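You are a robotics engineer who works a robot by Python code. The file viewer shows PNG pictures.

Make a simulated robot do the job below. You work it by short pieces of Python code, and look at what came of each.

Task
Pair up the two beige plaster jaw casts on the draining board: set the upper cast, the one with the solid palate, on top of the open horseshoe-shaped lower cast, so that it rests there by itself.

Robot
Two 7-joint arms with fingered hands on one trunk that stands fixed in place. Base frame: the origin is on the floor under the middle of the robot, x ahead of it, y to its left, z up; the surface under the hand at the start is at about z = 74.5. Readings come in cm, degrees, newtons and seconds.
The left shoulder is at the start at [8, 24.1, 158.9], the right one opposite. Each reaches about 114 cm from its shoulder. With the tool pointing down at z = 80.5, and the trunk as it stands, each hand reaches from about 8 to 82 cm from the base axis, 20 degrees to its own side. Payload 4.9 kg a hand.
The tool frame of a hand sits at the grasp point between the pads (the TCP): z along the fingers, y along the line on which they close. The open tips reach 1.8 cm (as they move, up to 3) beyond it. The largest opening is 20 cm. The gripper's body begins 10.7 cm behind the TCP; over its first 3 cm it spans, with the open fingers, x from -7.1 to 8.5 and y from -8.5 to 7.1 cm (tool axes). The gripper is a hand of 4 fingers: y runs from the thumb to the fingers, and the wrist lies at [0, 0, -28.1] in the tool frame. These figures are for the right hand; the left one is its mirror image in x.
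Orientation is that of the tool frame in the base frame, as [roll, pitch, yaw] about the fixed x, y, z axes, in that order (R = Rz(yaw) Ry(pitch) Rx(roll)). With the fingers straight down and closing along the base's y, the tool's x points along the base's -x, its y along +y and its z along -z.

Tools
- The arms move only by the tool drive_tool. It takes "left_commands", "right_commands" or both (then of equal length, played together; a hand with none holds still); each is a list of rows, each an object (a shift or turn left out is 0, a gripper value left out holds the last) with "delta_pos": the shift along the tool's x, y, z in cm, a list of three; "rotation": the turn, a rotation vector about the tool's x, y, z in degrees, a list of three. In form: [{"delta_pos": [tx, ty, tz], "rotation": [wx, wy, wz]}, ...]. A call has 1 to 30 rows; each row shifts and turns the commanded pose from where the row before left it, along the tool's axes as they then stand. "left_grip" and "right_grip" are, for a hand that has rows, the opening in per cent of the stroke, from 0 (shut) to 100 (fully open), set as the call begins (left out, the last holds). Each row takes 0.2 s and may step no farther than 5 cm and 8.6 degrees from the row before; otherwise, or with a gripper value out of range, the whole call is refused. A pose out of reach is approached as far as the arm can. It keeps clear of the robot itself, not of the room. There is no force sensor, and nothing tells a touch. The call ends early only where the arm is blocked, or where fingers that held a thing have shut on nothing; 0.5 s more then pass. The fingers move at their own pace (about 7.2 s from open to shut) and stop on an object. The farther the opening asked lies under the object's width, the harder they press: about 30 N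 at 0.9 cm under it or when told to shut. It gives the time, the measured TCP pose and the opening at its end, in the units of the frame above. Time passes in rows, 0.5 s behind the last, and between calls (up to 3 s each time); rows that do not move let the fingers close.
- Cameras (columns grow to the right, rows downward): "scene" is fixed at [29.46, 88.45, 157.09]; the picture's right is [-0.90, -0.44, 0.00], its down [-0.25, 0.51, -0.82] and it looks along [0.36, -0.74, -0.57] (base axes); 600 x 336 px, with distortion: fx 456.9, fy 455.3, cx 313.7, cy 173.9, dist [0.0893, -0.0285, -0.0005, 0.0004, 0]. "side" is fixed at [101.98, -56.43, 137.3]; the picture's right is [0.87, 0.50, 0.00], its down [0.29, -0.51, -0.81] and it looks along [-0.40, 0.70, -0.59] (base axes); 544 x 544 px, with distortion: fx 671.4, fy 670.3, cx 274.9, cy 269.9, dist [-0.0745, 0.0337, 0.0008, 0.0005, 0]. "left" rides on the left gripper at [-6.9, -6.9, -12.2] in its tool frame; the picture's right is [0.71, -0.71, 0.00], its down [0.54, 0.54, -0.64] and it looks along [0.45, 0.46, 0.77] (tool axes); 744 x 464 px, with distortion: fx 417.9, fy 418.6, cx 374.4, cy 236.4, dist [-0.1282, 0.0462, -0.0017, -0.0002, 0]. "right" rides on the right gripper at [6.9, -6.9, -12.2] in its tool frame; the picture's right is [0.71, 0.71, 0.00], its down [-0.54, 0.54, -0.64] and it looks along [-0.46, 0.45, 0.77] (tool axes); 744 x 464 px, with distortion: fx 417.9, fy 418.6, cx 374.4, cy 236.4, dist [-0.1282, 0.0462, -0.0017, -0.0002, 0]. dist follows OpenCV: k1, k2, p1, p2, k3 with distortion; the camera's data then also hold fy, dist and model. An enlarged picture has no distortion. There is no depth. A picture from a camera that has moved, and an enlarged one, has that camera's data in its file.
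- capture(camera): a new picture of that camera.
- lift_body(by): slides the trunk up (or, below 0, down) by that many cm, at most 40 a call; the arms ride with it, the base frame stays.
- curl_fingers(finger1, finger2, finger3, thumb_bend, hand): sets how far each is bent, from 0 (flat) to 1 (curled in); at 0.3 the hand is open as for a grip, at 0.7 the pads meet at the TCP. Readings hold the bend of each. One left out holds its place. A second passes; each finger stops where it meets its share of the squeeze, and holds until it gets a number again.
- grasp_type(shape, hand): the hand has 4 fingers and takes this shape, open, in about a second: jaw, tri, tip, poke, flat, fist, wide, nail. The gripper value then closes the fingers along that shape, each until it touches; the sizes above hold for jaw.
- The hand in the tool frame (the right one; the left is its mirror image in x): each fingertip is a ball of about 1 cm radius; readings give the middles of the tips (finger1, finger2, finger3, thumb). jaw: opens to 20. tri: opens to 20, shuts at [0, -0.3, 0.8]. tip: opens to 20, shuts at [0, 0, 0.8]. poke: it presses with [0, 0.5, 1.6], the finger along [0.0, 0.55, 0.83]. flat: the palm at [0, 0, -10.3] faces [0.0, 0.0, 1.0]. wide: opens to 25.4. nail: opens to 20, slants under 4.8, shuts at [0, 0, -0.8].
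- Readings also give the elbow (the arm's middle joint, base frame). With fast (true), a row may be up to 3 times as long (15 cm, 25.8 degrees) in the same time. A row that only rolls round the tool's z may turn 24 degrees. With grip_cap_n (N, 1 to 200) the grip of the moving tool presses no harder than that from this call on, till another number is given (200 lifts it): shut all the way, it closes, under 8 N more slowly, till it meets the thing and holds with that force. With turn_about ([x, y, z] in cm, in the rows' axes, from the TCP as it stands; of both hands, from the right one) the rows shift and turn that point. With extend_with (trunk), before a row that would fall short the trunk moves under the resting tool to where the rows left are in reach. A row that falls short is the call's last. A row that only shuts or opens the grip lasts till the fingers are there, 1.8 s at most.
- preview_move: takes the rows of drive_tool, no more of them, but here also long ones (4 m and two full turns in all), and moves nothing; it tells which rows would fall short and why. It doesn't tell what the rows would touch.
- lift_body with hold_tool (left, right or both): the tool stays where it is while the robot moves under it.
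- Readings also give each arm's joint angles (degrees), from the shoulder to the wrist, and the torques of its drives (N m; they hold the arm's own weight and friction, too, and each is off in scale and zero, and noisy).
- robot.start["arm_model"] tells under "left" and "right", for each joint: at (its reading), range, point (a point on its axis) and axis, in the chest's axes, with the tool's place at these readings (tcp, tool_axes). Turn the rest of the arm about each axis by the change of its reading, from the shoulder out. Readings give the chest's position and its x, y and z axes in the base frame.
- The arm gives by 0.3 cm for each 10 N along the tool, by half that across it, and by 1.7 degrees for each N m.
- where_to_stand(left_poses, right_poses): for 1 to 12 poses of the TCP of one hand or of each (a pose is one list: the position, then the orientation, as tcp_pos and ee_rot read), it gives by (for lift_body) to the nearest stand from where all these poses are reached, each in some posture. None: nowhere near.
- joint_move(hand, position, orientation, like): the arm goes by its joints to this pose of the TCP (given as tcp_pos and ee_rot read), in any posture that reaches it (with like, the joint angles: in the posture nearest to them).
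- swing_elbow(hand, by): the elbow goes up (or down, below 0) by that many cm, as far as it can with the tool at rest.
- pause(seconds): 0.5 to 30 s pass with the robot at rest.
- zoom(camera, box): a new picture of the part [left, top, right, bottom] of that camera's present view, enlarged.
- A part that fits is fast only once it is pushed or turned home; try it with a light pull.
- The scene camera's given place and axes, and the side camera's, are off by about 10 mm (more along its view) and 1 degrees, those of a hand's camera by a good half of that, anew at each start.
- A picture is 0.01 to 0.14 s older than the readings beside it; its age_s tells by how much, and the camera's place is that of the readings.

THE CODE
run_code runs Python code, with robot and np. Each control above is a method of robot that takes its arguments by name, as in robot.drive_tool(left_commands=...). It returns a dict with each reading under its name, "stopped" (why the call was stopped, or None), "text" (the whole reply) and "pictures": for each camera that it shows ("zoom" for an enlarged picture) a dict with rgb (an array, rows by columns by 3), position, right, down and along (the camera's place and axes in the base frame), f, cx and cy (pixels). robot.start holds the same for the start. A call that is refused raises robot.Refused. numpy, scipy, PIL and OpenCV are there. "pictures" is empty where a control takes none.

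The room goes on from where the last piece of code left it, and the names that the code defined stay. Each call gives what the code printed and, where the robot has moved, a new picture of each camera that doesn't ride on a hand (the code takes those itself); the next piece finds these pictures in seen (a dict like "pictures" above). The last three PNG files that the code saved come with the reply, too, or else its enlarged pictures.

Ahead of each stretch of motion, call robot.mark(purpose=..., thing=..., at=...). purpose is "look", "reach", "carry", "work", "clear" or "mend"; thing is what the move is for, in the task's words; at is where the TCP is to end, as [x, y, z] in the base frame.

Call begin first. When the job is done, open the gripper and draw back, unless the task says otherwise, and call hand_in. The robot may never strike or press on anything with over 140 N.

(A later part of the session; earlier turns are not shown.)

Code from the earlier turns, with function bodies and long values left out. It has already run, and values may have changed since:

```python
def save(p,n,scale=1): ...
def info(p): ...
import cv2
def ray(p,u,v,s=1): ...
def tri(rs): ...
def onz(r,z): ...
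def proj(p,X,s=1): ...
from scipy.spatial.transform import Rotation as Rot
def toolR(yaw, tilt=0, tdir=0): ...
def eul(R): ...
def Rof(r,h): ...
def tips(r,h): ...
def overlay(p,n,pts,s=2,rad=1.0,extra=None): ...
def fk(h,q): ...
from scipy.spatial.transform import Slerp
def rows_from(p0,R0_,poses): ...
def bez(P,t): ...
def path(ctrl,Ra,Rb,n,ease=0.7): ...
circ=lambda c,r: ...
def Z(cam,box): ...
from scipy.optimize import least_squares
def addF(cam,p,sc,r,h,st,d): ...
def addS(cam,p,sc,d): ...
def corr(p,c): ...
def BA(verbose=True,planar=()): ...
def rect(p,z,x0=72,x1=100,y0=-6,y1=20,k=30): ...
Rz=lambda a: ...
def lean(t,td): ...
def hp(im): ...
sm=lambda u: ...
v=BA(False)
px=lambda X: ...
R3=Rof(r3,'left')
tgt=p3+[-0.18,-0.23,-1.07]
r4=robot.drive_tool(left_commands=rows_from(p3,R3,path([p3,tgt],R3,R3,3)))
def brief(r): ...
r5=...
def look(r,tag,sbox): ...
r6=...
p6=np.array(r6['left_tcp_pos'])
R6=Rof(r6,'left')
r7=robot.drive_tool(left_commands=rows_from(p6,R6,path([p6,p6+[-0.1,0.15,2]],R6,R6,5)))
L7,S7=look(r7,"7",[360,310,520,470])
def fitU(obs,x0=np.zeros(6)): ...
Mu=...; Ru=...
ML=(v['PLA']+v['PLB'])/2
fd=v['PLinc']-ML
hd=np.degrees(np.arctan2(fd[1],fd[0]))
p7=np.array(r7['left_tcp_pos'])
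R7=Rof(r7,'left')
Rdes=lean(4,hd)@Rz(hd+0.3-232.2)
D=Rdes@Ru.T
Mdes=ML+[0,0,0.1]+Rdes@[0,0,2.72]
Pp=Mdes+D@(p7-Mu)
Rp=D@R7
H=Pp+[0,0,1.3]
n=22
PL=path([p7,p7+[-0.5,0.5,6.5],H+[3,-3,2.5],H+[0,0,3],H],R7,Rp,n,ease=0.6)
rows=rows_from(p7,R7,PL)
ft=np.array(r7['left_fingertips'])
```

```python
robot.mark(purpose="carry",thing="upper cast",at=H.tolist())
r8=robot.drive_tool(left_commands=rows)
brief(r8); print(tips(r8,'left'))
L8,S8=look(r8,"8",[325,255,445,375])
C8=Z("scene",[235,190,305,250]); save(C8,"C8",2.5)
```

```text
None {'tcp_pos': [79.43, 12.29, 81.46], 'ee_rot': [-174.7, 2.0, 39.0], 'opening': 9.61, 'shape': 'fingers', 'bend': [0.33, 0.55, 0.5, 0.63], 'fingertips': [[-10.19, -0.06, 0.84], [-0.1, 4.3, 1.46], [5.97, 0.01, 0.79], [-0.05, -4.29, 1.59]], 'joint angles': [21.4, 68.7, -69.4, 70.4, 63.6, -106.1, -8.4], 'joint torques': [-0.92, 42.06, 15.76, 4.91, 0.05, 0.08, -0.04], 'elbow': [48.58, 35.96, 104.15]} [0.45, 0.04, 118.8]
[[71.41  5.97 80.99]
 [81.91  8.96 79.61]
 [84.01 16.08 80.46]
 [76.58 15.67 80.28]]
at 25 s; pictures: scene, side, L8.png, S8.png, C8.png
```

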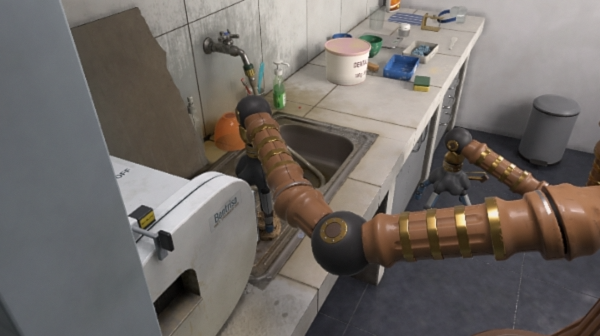

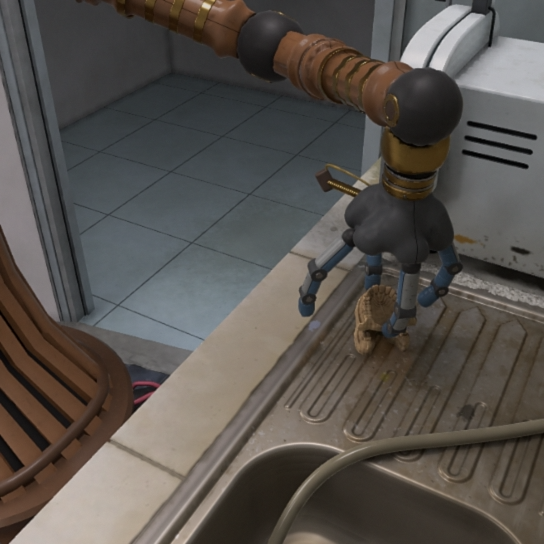

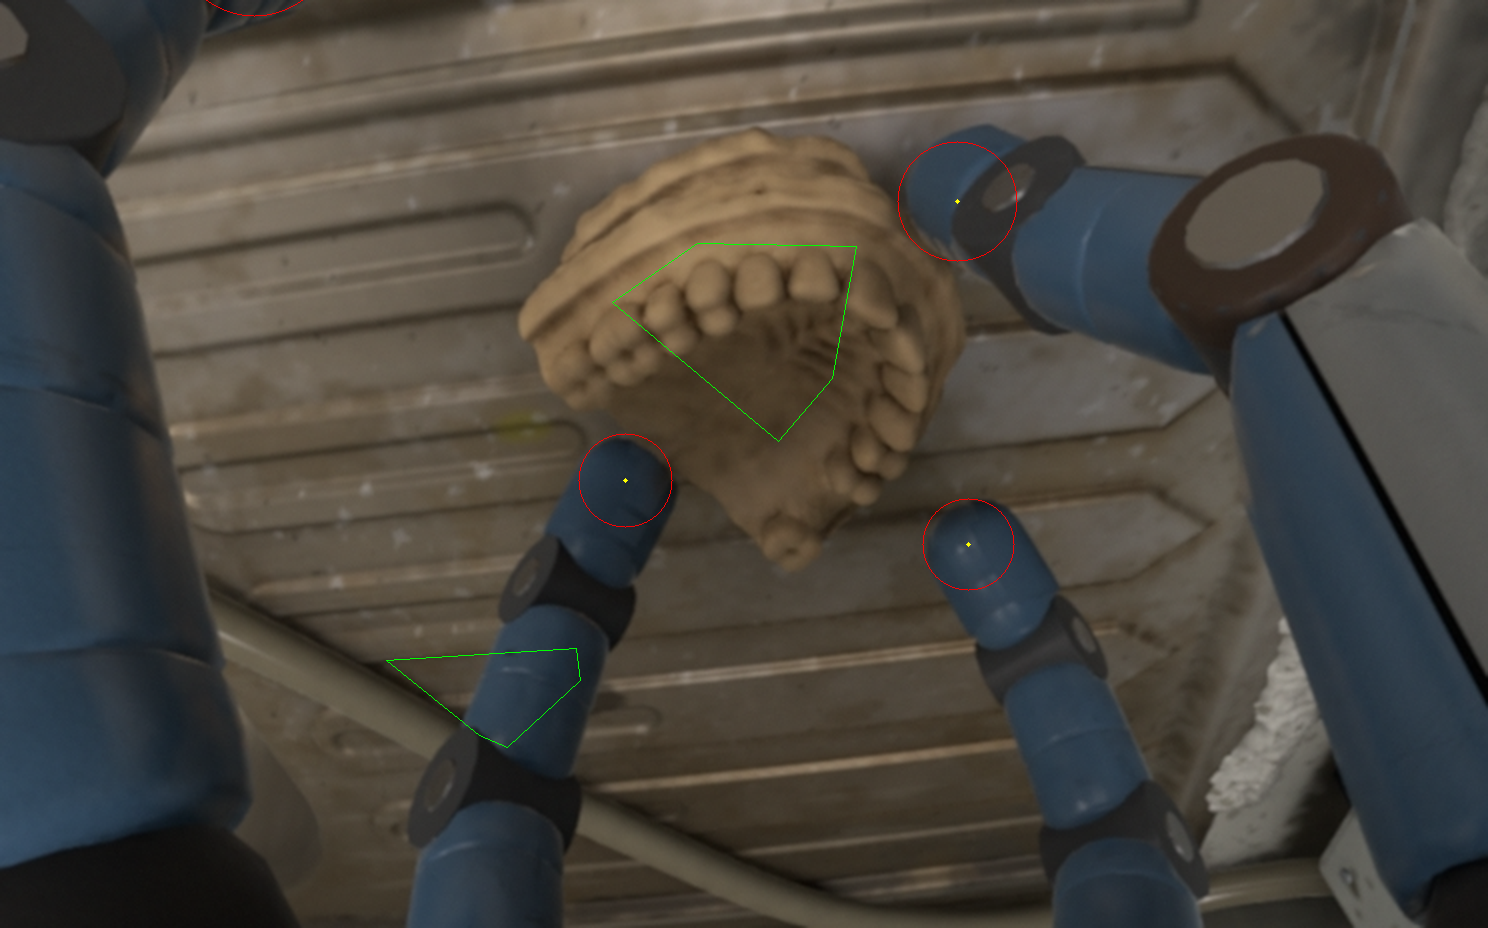

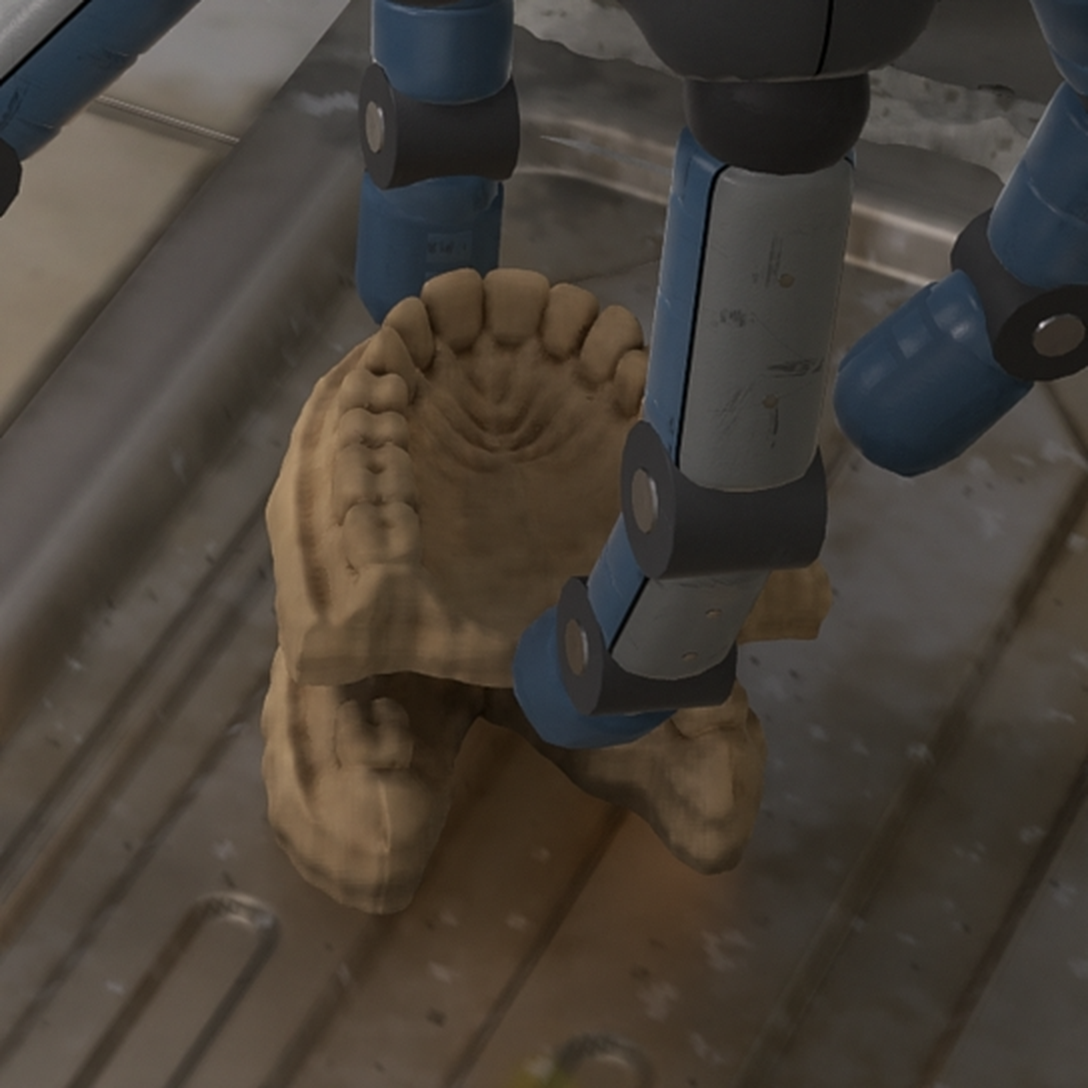

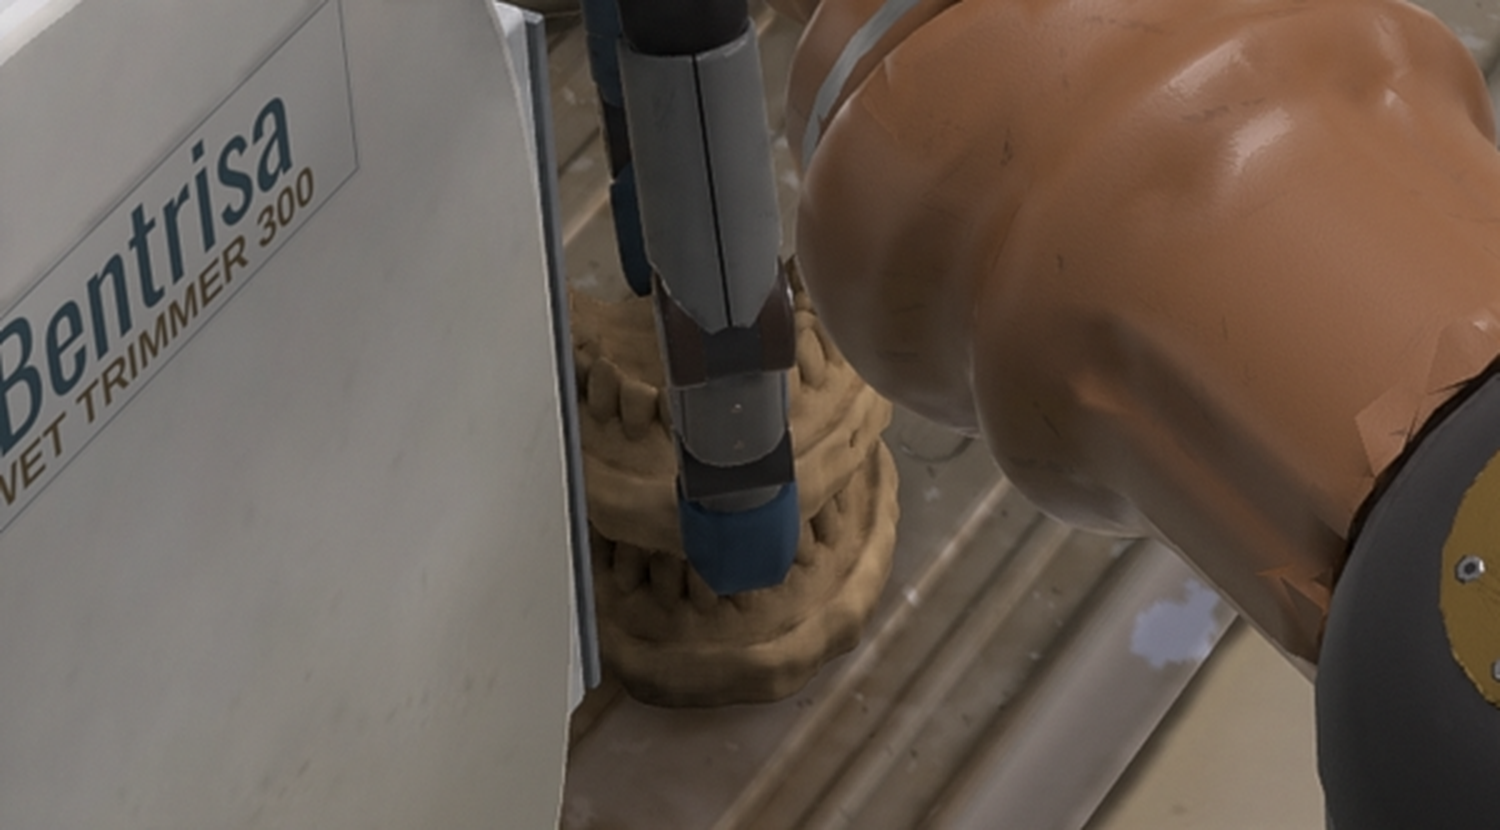

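```python
x0=np.r_[Mdes+[0,0,1.2]-(v['PUlone']+v['PUm2'])/2,Rot.from_matrix(Rdes).as_rotvec(degrees=True)]
Mu8,Ru8=fitU([('left',L8,2,{'Ulone':(792,551),'Um2':(580,383),'Um1':(627,353),'Upit':(763,187)}),('side',S8,2,{'Um2':(381,523),'Um1':(376,466),'Uinc1':(472,270)}),('scene',C8,2.5,{'Upit':(855,438)})],x0)
print(Mu8,Mdes,Mdes-Mu8,Rot.from_matrix(Rdes@Ru8.T).as_rotvec(degrees=True))
nrm=Ru8[:,2]; b0=Mu8-2.72*nrm
for k in ('PLA','PLB','PLP2A','PLP2B','PLinc'): print(k,((b0-v[k])@nrm).round(2))
# height of the back face's bottom edge
bk=Ru8@np.array([np.cos(np.radians(52.2)),np.sin(np.radians(52.2)),0]); q=corr(S8,v['side'])
for uv in [(320,684),(400,675),(500,686),(500,635),(790,639)]:
    o,d=ray(q,*uv,2); t=((Mu8+1.1*bk-o)@bk)/(d@bk); print(uv,((o+t*d-Mu8)@nrm).round(2))
```

```text
fit [ -10.38    6.39    3.89    0.2     6.19 -104.58] rms 0.033
[80.82 10.62 81.23] [81.   10.53 80.14] [ 0.18 -0.1  -1.09] [-1.16 -0.72  0.45]
PLA 1.15
PLB 1.19
PLP2A 1.3
PLP2B 1.17
PLinc 1.11
(320, 684) -2.16
(400, 675) -2.13
(500, 686) -2.59
(500, 635) -1.49
(790, 639) -2.19
at 25 s; pictures: none, as the robot has not moved
```

```python
p8=np.array(r8['left_tcp_pos']);R8=Rof(r8,'left')
t9=p8+[0.2,-0.15,-1.25]; R9=Rot.from_rotvec(np.radians([-.5,-.3,.3])).as_matrix()@R8
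robot.mark(purpose="carry",thing="upper cast",at=t9.tolist())
r9=robot.drive_tool(left_commands=rows_from(p8,R8,path([p8,p8+[.2,-.15,-.8],t9],R8,R9,5)))
brief(r9); print(t9)
L9,S9=look(r9,"9",[325,255,445,375])
C9=Z("scene",[235,190,305,250]); save(C9,"C9",2.5)
```

```text
None {'tcp_pos': [79.8, 12.22, 80.5], 'ee_rot': [-175.3, 2.2, 39.0], 'opening': 9.61, 'shape': 'fingers', 'bend': [0.33, 0.55, 0.5, 0.63], 'fingertips': [[-10.19, -0.06, 0.84], [-0.1, 4.3, 1.46], [5.97, 0.01, 0.79], [-0.05, -4.29, 1.59]], 'joint angles': [21.0, 68.1, -69.4, 69.3, 63.1, -104.9, -9.1], 'joint torques': [-0.01, 41.53, 14.19, 4.71, -0.03, 0.05, -0.09], 'elbow': [48.46, 35.2, 103.52]} [0.44, 0.04, 118.8]
[79.63 12.14 80.21]
at 26 s; pictures: scene, side, L9.png, S9.png, C9.png
```

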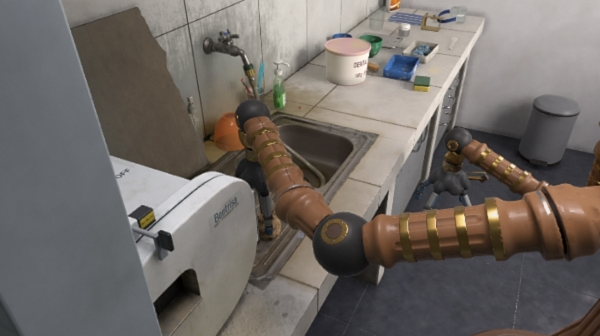

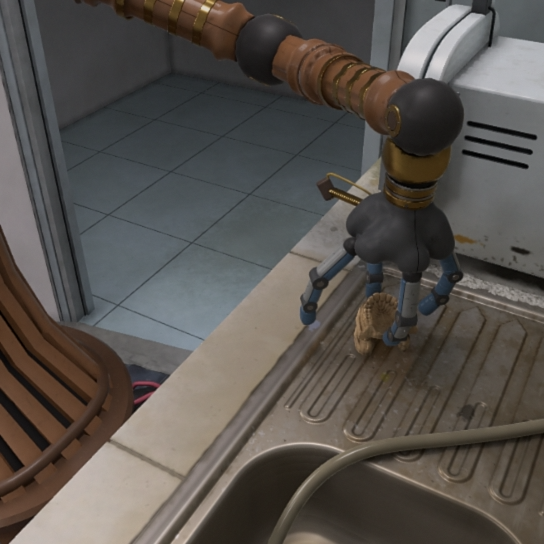

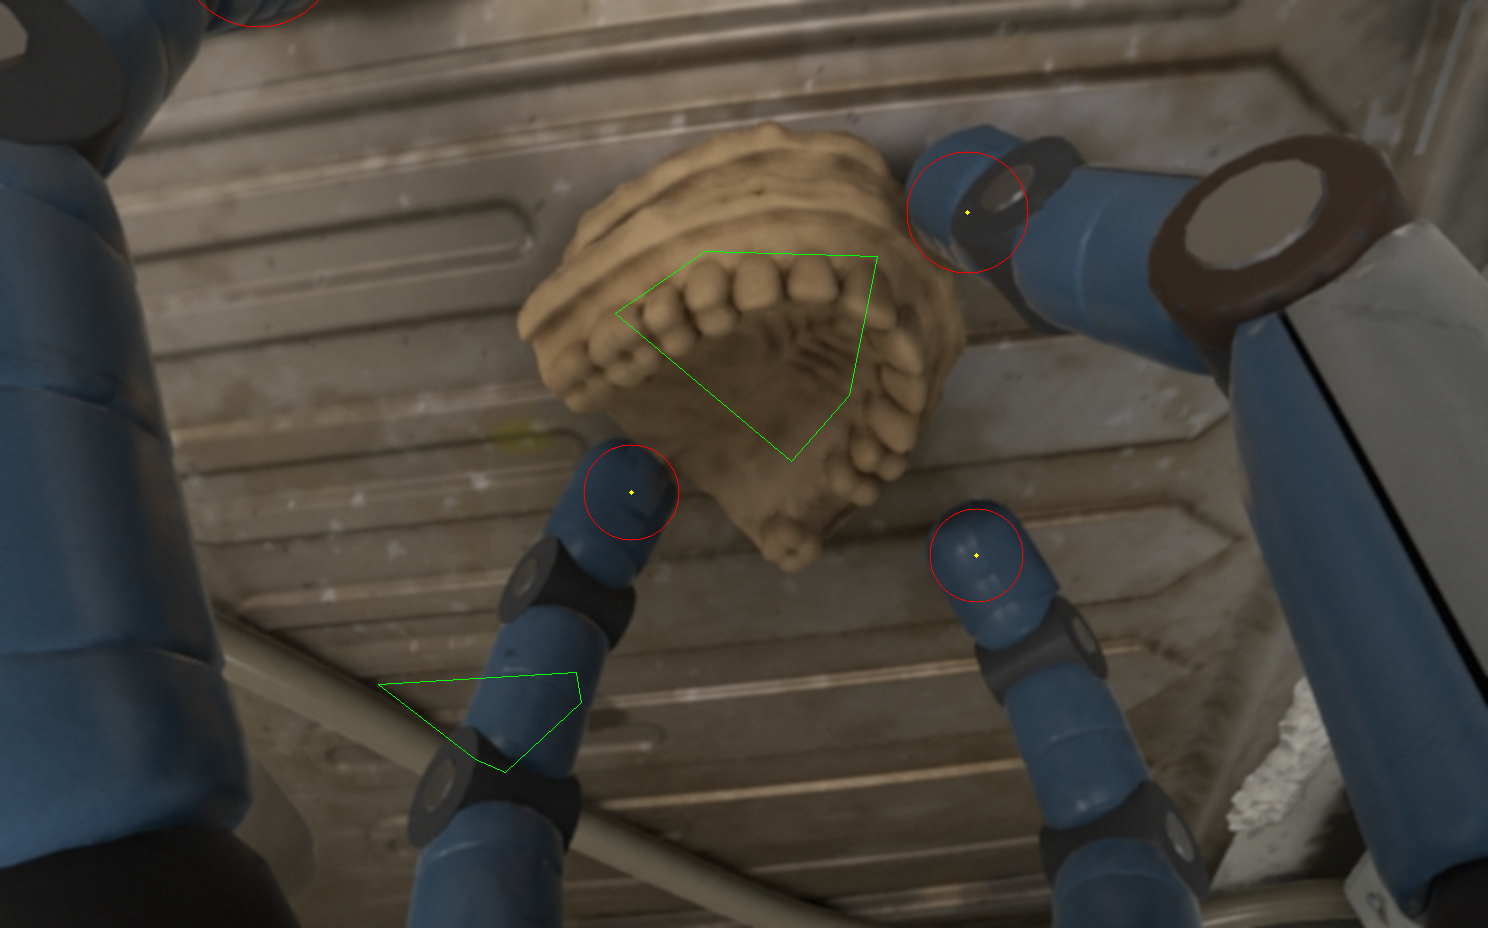

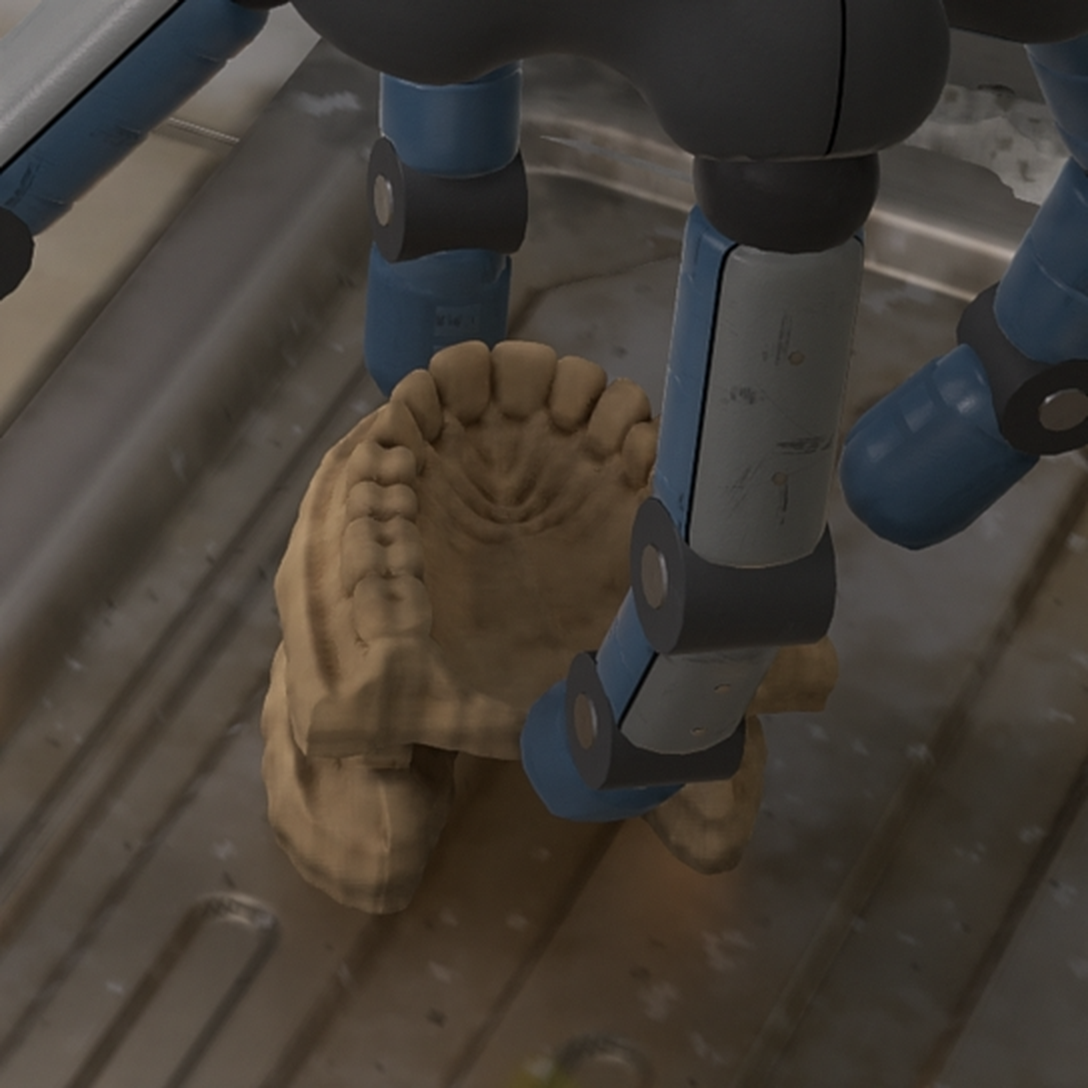

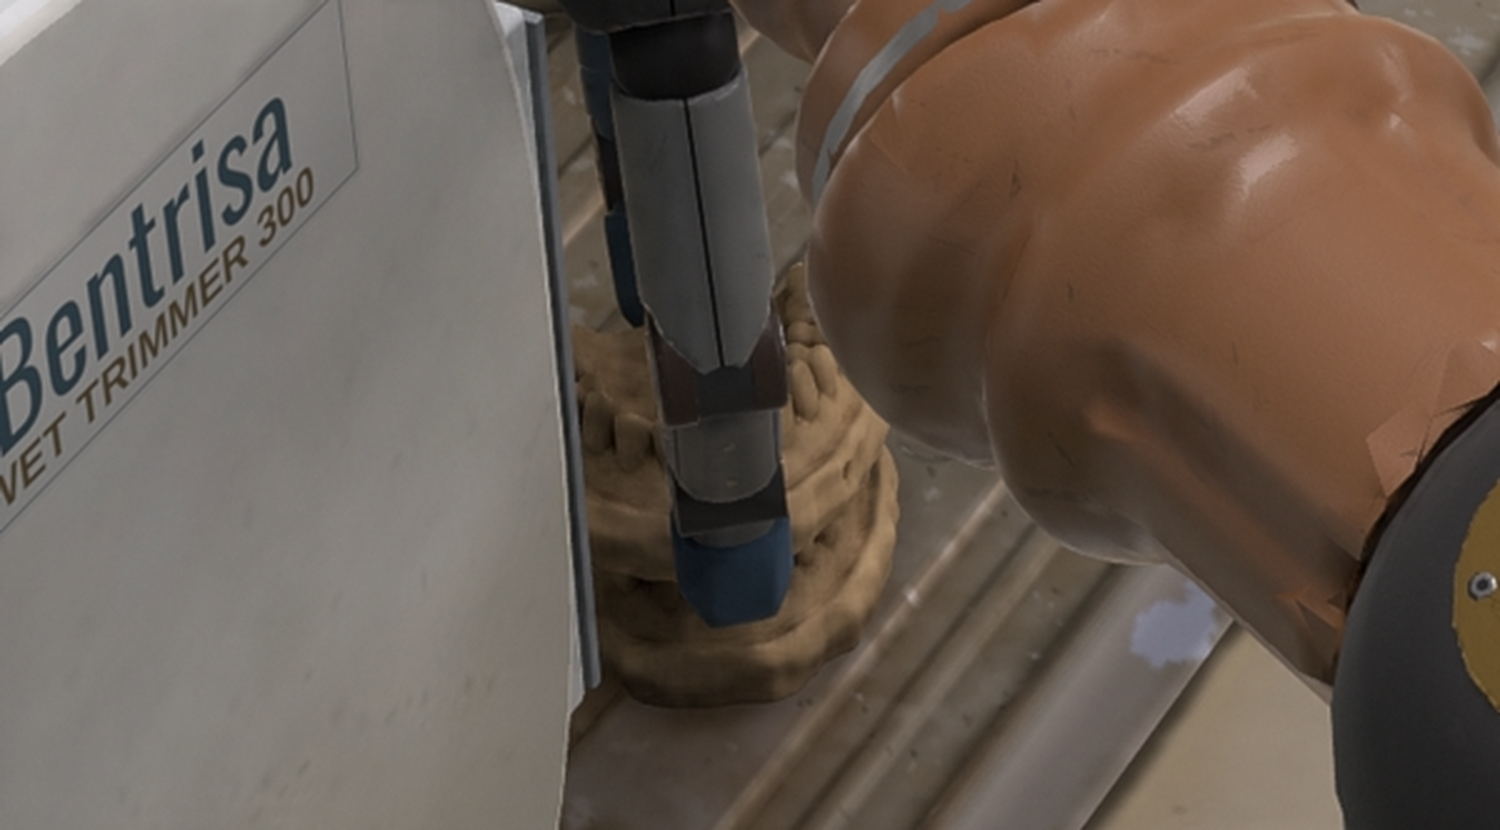

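```python
t10=t9+[0,0,-0.3]
robot.mark(purpose="carry",thing="upper cast",at=t10.tolist())
r10=robot.drive_tool(left_commands=rows_from(t9,R9,path([t9,t10],R9,R9,2)))
brief(r10)
L10,S10=look(r10,"10",[325,255,445,375])
def shift(a,b,box):
    x0,y0,x1,y1=[q//2 for q in box]; g=lambda p:cv2.GaussianBlur(cv2.cvtColor(p['rgb'],cv2.COLOR_RGB2GRAY).astype(np.float32),(0,0),1)
    A=cv2.resize(g(a)[y0:y1,x0:x1],None,fx=4,fy=4,interpolation=cv2.INTER_CUBIC); B=cv2.resize(g(b)[y0-42:y1+42,x0-42:x1+42],None,fx=4,fy=4,interpolation=cv2.INTER_CUBIC)
    _,mx,_,l=cv2.minMaxLoc(cv2.matchTemplate(B,A,cv2.TM_CCOEFF_NORMED)); return (l[0]/2-84,l[1]/2-84,round(mx,2))
for a,b in((L8,L9),(L9,L10)): print([shift(a,b,bx) for bx in [(570,320,680,390),(790,260,920,380),(760,480,820,560)]])
for a,b in((S8,S9),(S9,S10)): print([shift(a,b,bx) for bx in [(420,350,600,450),(350,480,440,620),(690,260,830,440),(290,800,430,900)]])
```

```text
None {'tcp_pos': [79.89, 12.24, 80.21], 'ee_rot': [-175.1, 2.0, 39.0], 'opening': 9.6, 'shape': 'fingers', 'bend': [0.33, 0.55, 0.5, 0.63], 'fingertips': [[-10.19, -0.06, 0.84], [-0.1, 4.3, 1.46], [5.97, 0.01, 0.79], [-0.05, -4.29, 1.59]], 'joint angles': [21.0, 68.0, -69.4, 69.0, 63.0, -104.8, -9.2], 'joint torques': [-0.05, 41.07, 13.48, 4.19, -0.11, 0.18, -0.18], 'elbow': [48.73, 35.67, 103.43]} [0.4, 0.03, 118.8]
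[(-1.0, 1.0, 0.99), (-1.0, 1.0, 0.99), (-1.0, 1.0, 0.95)]
[(-1.5, 3.0, 0.98), (0.5, 5.0, 0.98), (-1.5, 2.5, 0.94)]
[(8.0, 72.0, 0.92), (9.0, 73.5, 0.98), (10.0, 77.5, 0.99), (-0.5, 1.0, 0.99)]
[(2.0, 1.5, 0.98), (0.0, 4.0, 0.98), (-1.5, 8.0, 1.0), (0.0, 0.0, 1.0)]
at 27 s; pictures: scene, side, L10.png, S10.png
```

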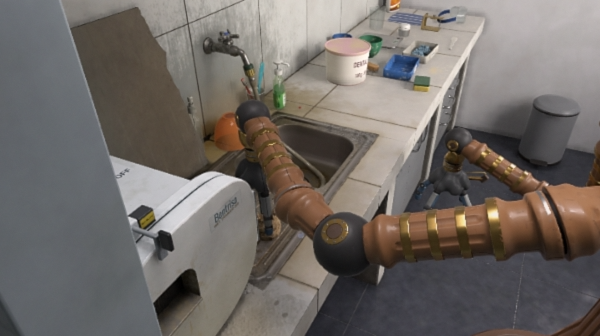

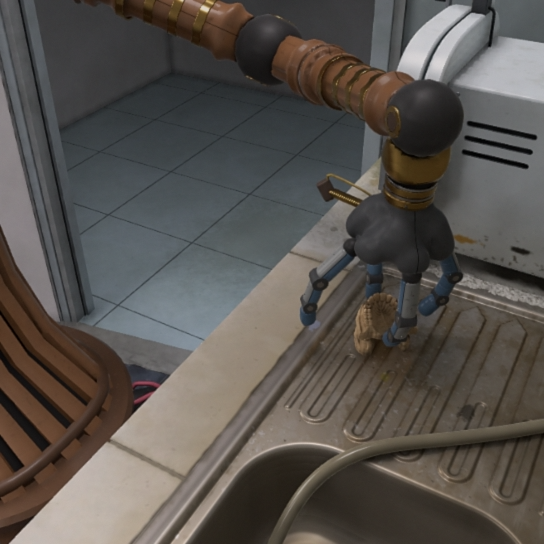

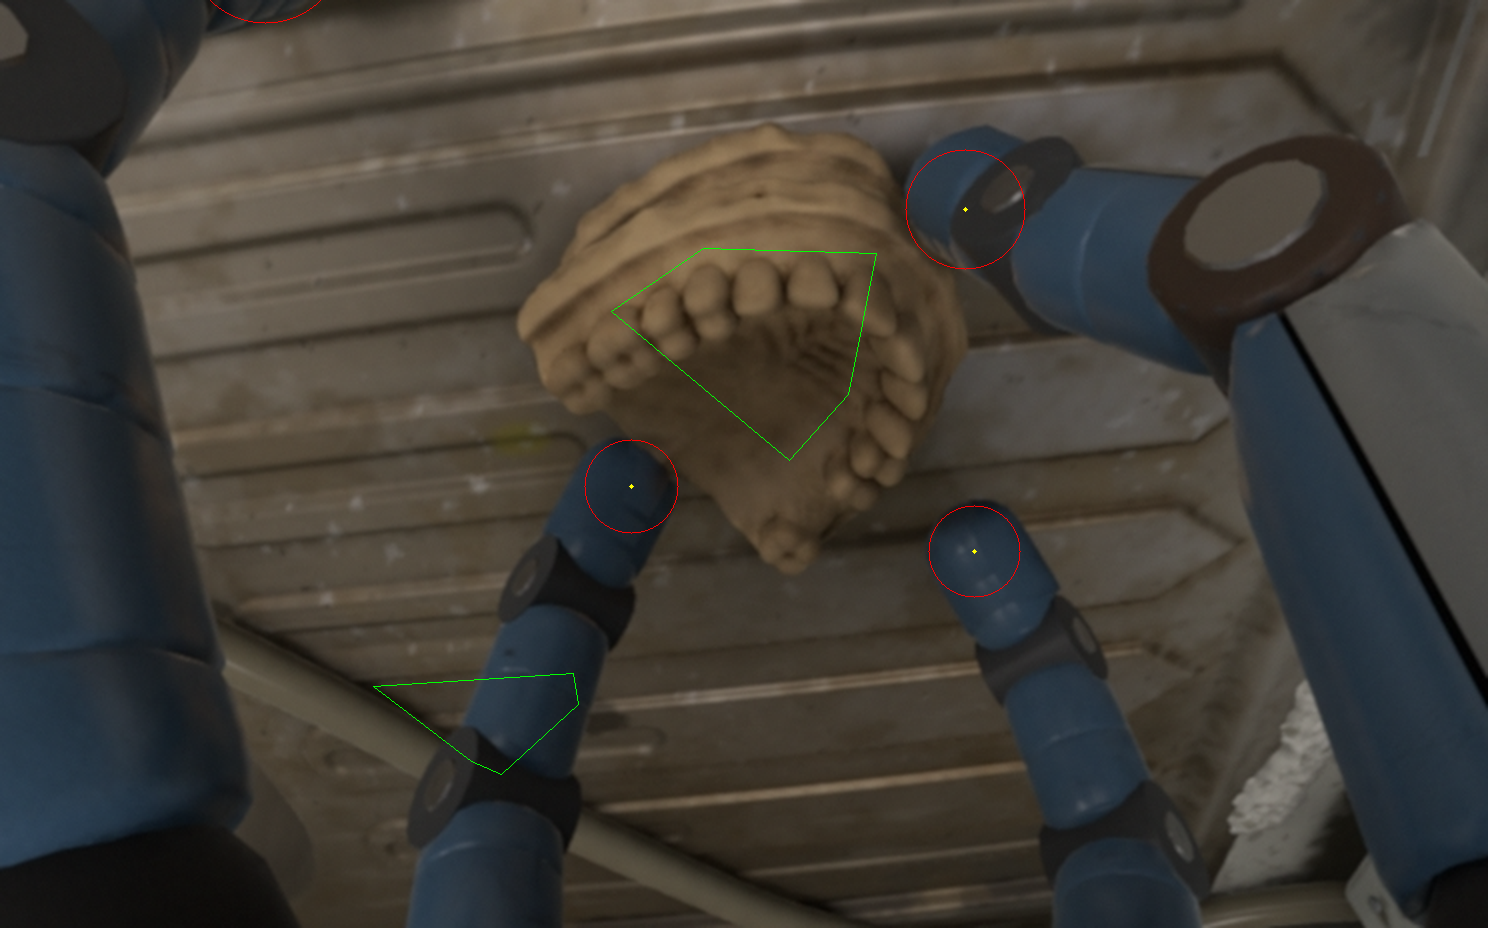

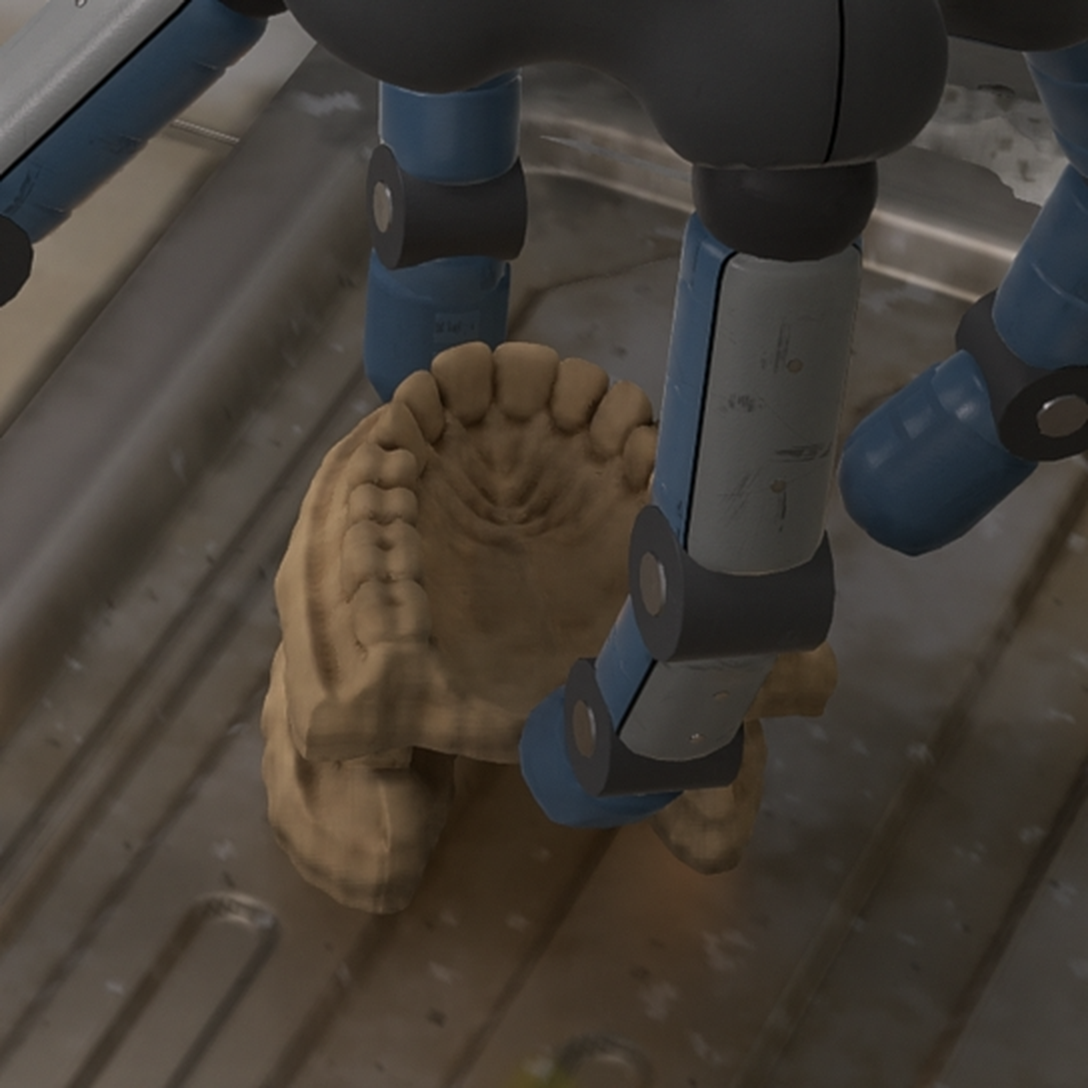

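```python
robot.mark(purpose="clear",thing="upper cast",at=r10['left_tcp_pos'])
r11=robot.curl_fingers(finger2=0.46,thumb_bend=0.46,hand="left"); brief(r11)
L11,S11=look(r11,"11",[325,255,445,375])
print([shift(S10,S11,bx) for bx in [(420,350,600,450),(350,480,440,620),(290,800,430,900)]])
```

```text
None {'tcp_pos': [79.8, 12.23, 80.12], 'ee_rot': [-175.7, 1.9, 39.1], 'opening': 10.24, 'shape': 'fingers', 'bend': [0.33, 0.51, 0.5, 0.53], 'fingertips': [[-10.19, -0.06, 0.84], [0.01, 5.54, 1.19], [5.97, 0.01, 0.79], [0.01, -5.77, 1.09]], 'joint angles': [21.4, 67.7, -69.5, 69.8, 62.6, -104.4, -9.0], 'joint torques': [-0.8, 42.34, 14.22, 4.62, 0.07, 0.11, -0.1], 'elbow': [48.33, 35.82, 102.93]} [0.43, 0.05, 118.8]
[(-0.5, 2.5, 0.97), (-0.5, 9.5, 0.97), (0.0, 0.0, 1.0)]
at 28 s; pictures: scene, side, L11.png, S11.png
```

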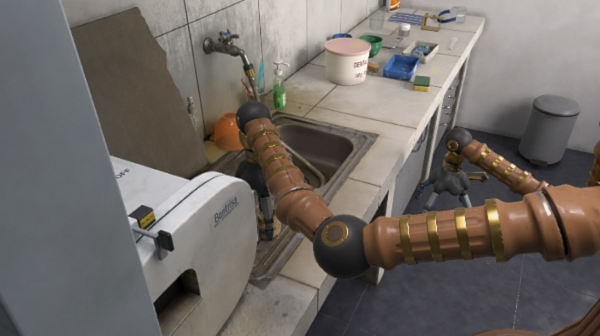

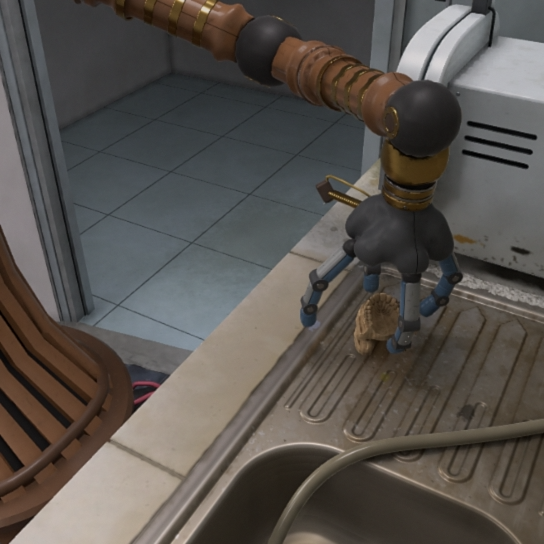

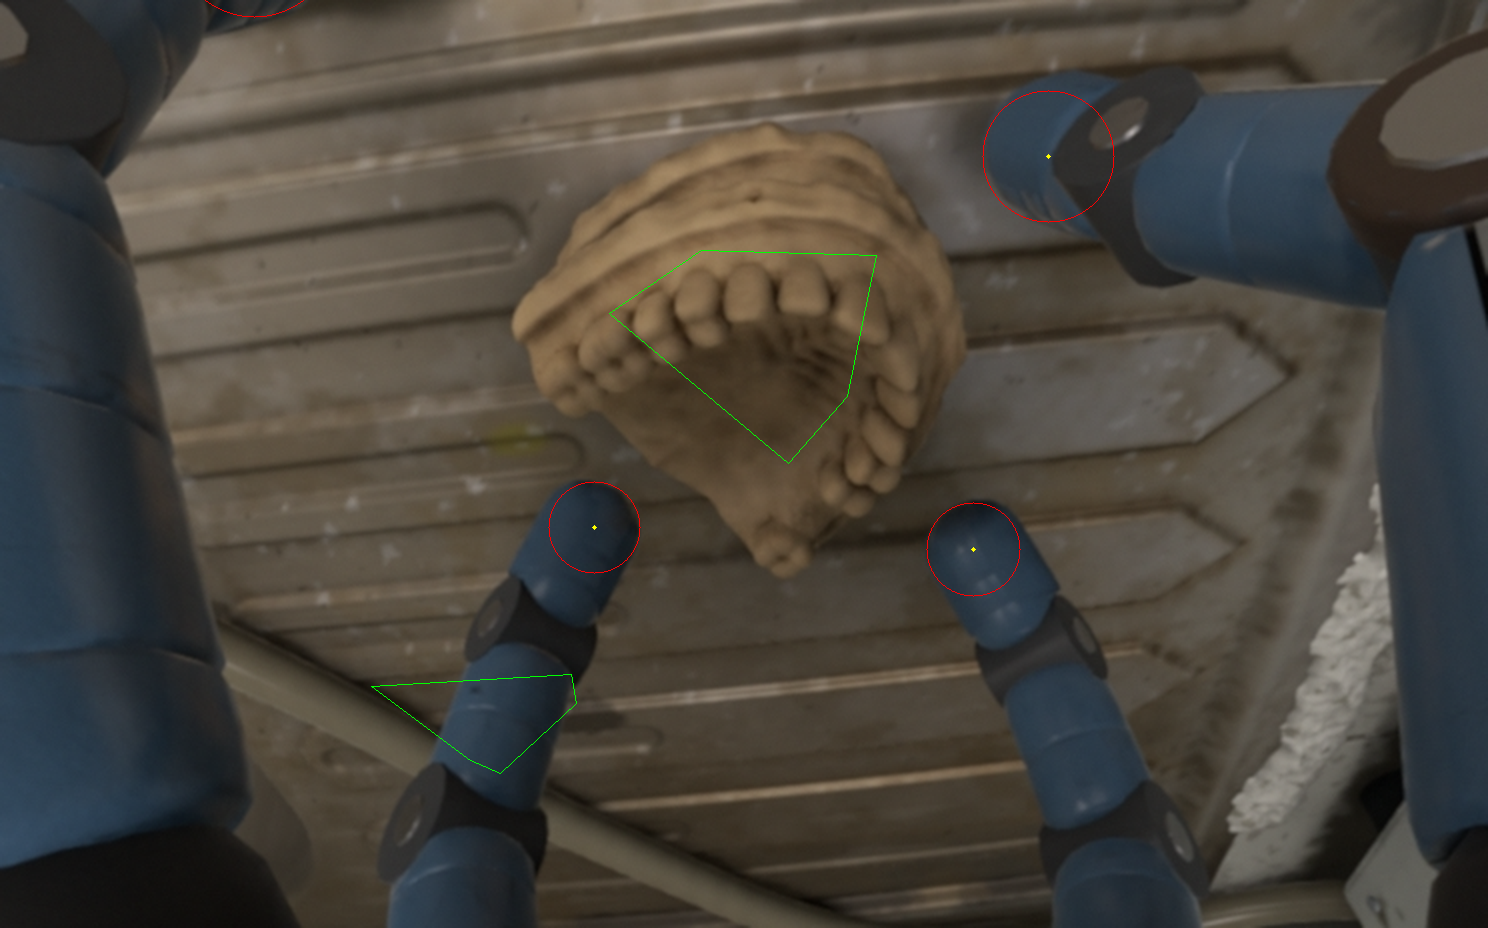

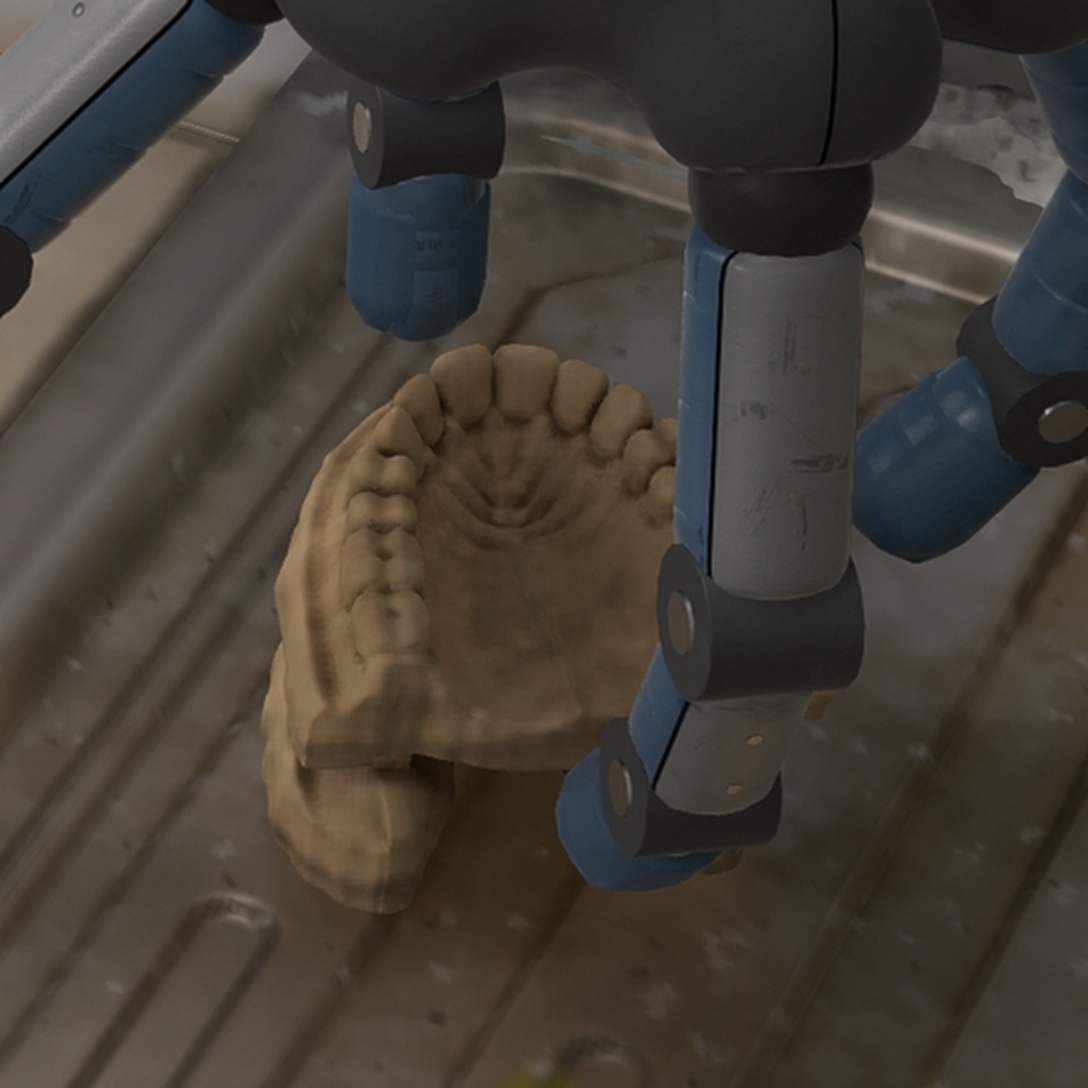

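```python
p11=np.array(r11['left_tcp_pos']);R11=Rof(r11,'left')
E=np.array([74,-3,97.]); RE=toolR(-52,6,-15)
n=16
PL=path([p11,p11+[0,0,10],p11+[0,-2,16],E],R11,RE,n)
sl=Slerp([0,1],Rot.from_matrix([R11,RE]))
PL=[(p,sl(sm(np.clip((i-3)/(n-4),0,1))).as_matrix()) for i,(p,_) in enumerate(PL)]
print([ (p-p11).round(1).tolist() for p,_ in PL[:7]])
rows=rows_from(p11,R11,PL)
pv=robot.preview_move(left_commands=rows)['text'];print(pv)
if pv.startswith('every'):
    robot.mark(purpose="clear",thing="upper cast",at=E.tolist())
    r12=robot.drive_tool(left_commands=rows,left_grip=100); brief(r12)
    S12=Z("side",[325,255,445,375]); save(S12,"S12",2)
    C12=Z("scene",[235,190,305,250]); save(C12,"C12",2.5)
    print([shift(S11,S12,bx) for bx in [(420,350,600,450),(350,480,440,620),(290,800,430,900)]])
```

```text
[[-0.0, -0.0, 0.8], [-0.0, -0.0, 2.0], [-0.0, -0.1, 3.4], [-0.0, -0.3, 5.1], [-0.1, -0.5, 6.9], [-0.2, -1.0, 8.6], [-0.4, -1.7, 10.3]]
every row is in reach
left fingertips at the last pose, as now bent (base frame): [[66.1, -9.5, 95.5], [77.6, -7.6, 96.2], [78.8, 0.5, 96.5], [70.6, 1.3, 95.3]]
None {'tcp_pos': [74.06, -3.29, 96.86], 'ee_rot': [175.7, -3.6, 38.4], 'opening': 19.95, 'shape': 'jaw', 'bend': [0.3, 0.3, 0.3, 0.3], 'fingertips': [[-11.07, 0.07, 0.75], [-0.1, 10.93, 0.82], [11.02, -0.05, 0.83], [-0.02, -11.03, 0.84]], 'joint angles': [16.8, 84.6, -75.7, 86.2, 78.6, -100.4, 15.1], 'joint torques': [-0.94, 38.78, 18.27, 1.36, -0.03, 0.36, -0.1], 'elbow': [51.79, 33.36, 115.85]} [0.42, -0.09, 118.94]
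[(0.0, -0.5, 0.94), (0.5, -2.0, 0.88), (0.5, -0.5, 0.99)]
at 32 s; pictures: scene, side, S12.png, C12.png
```

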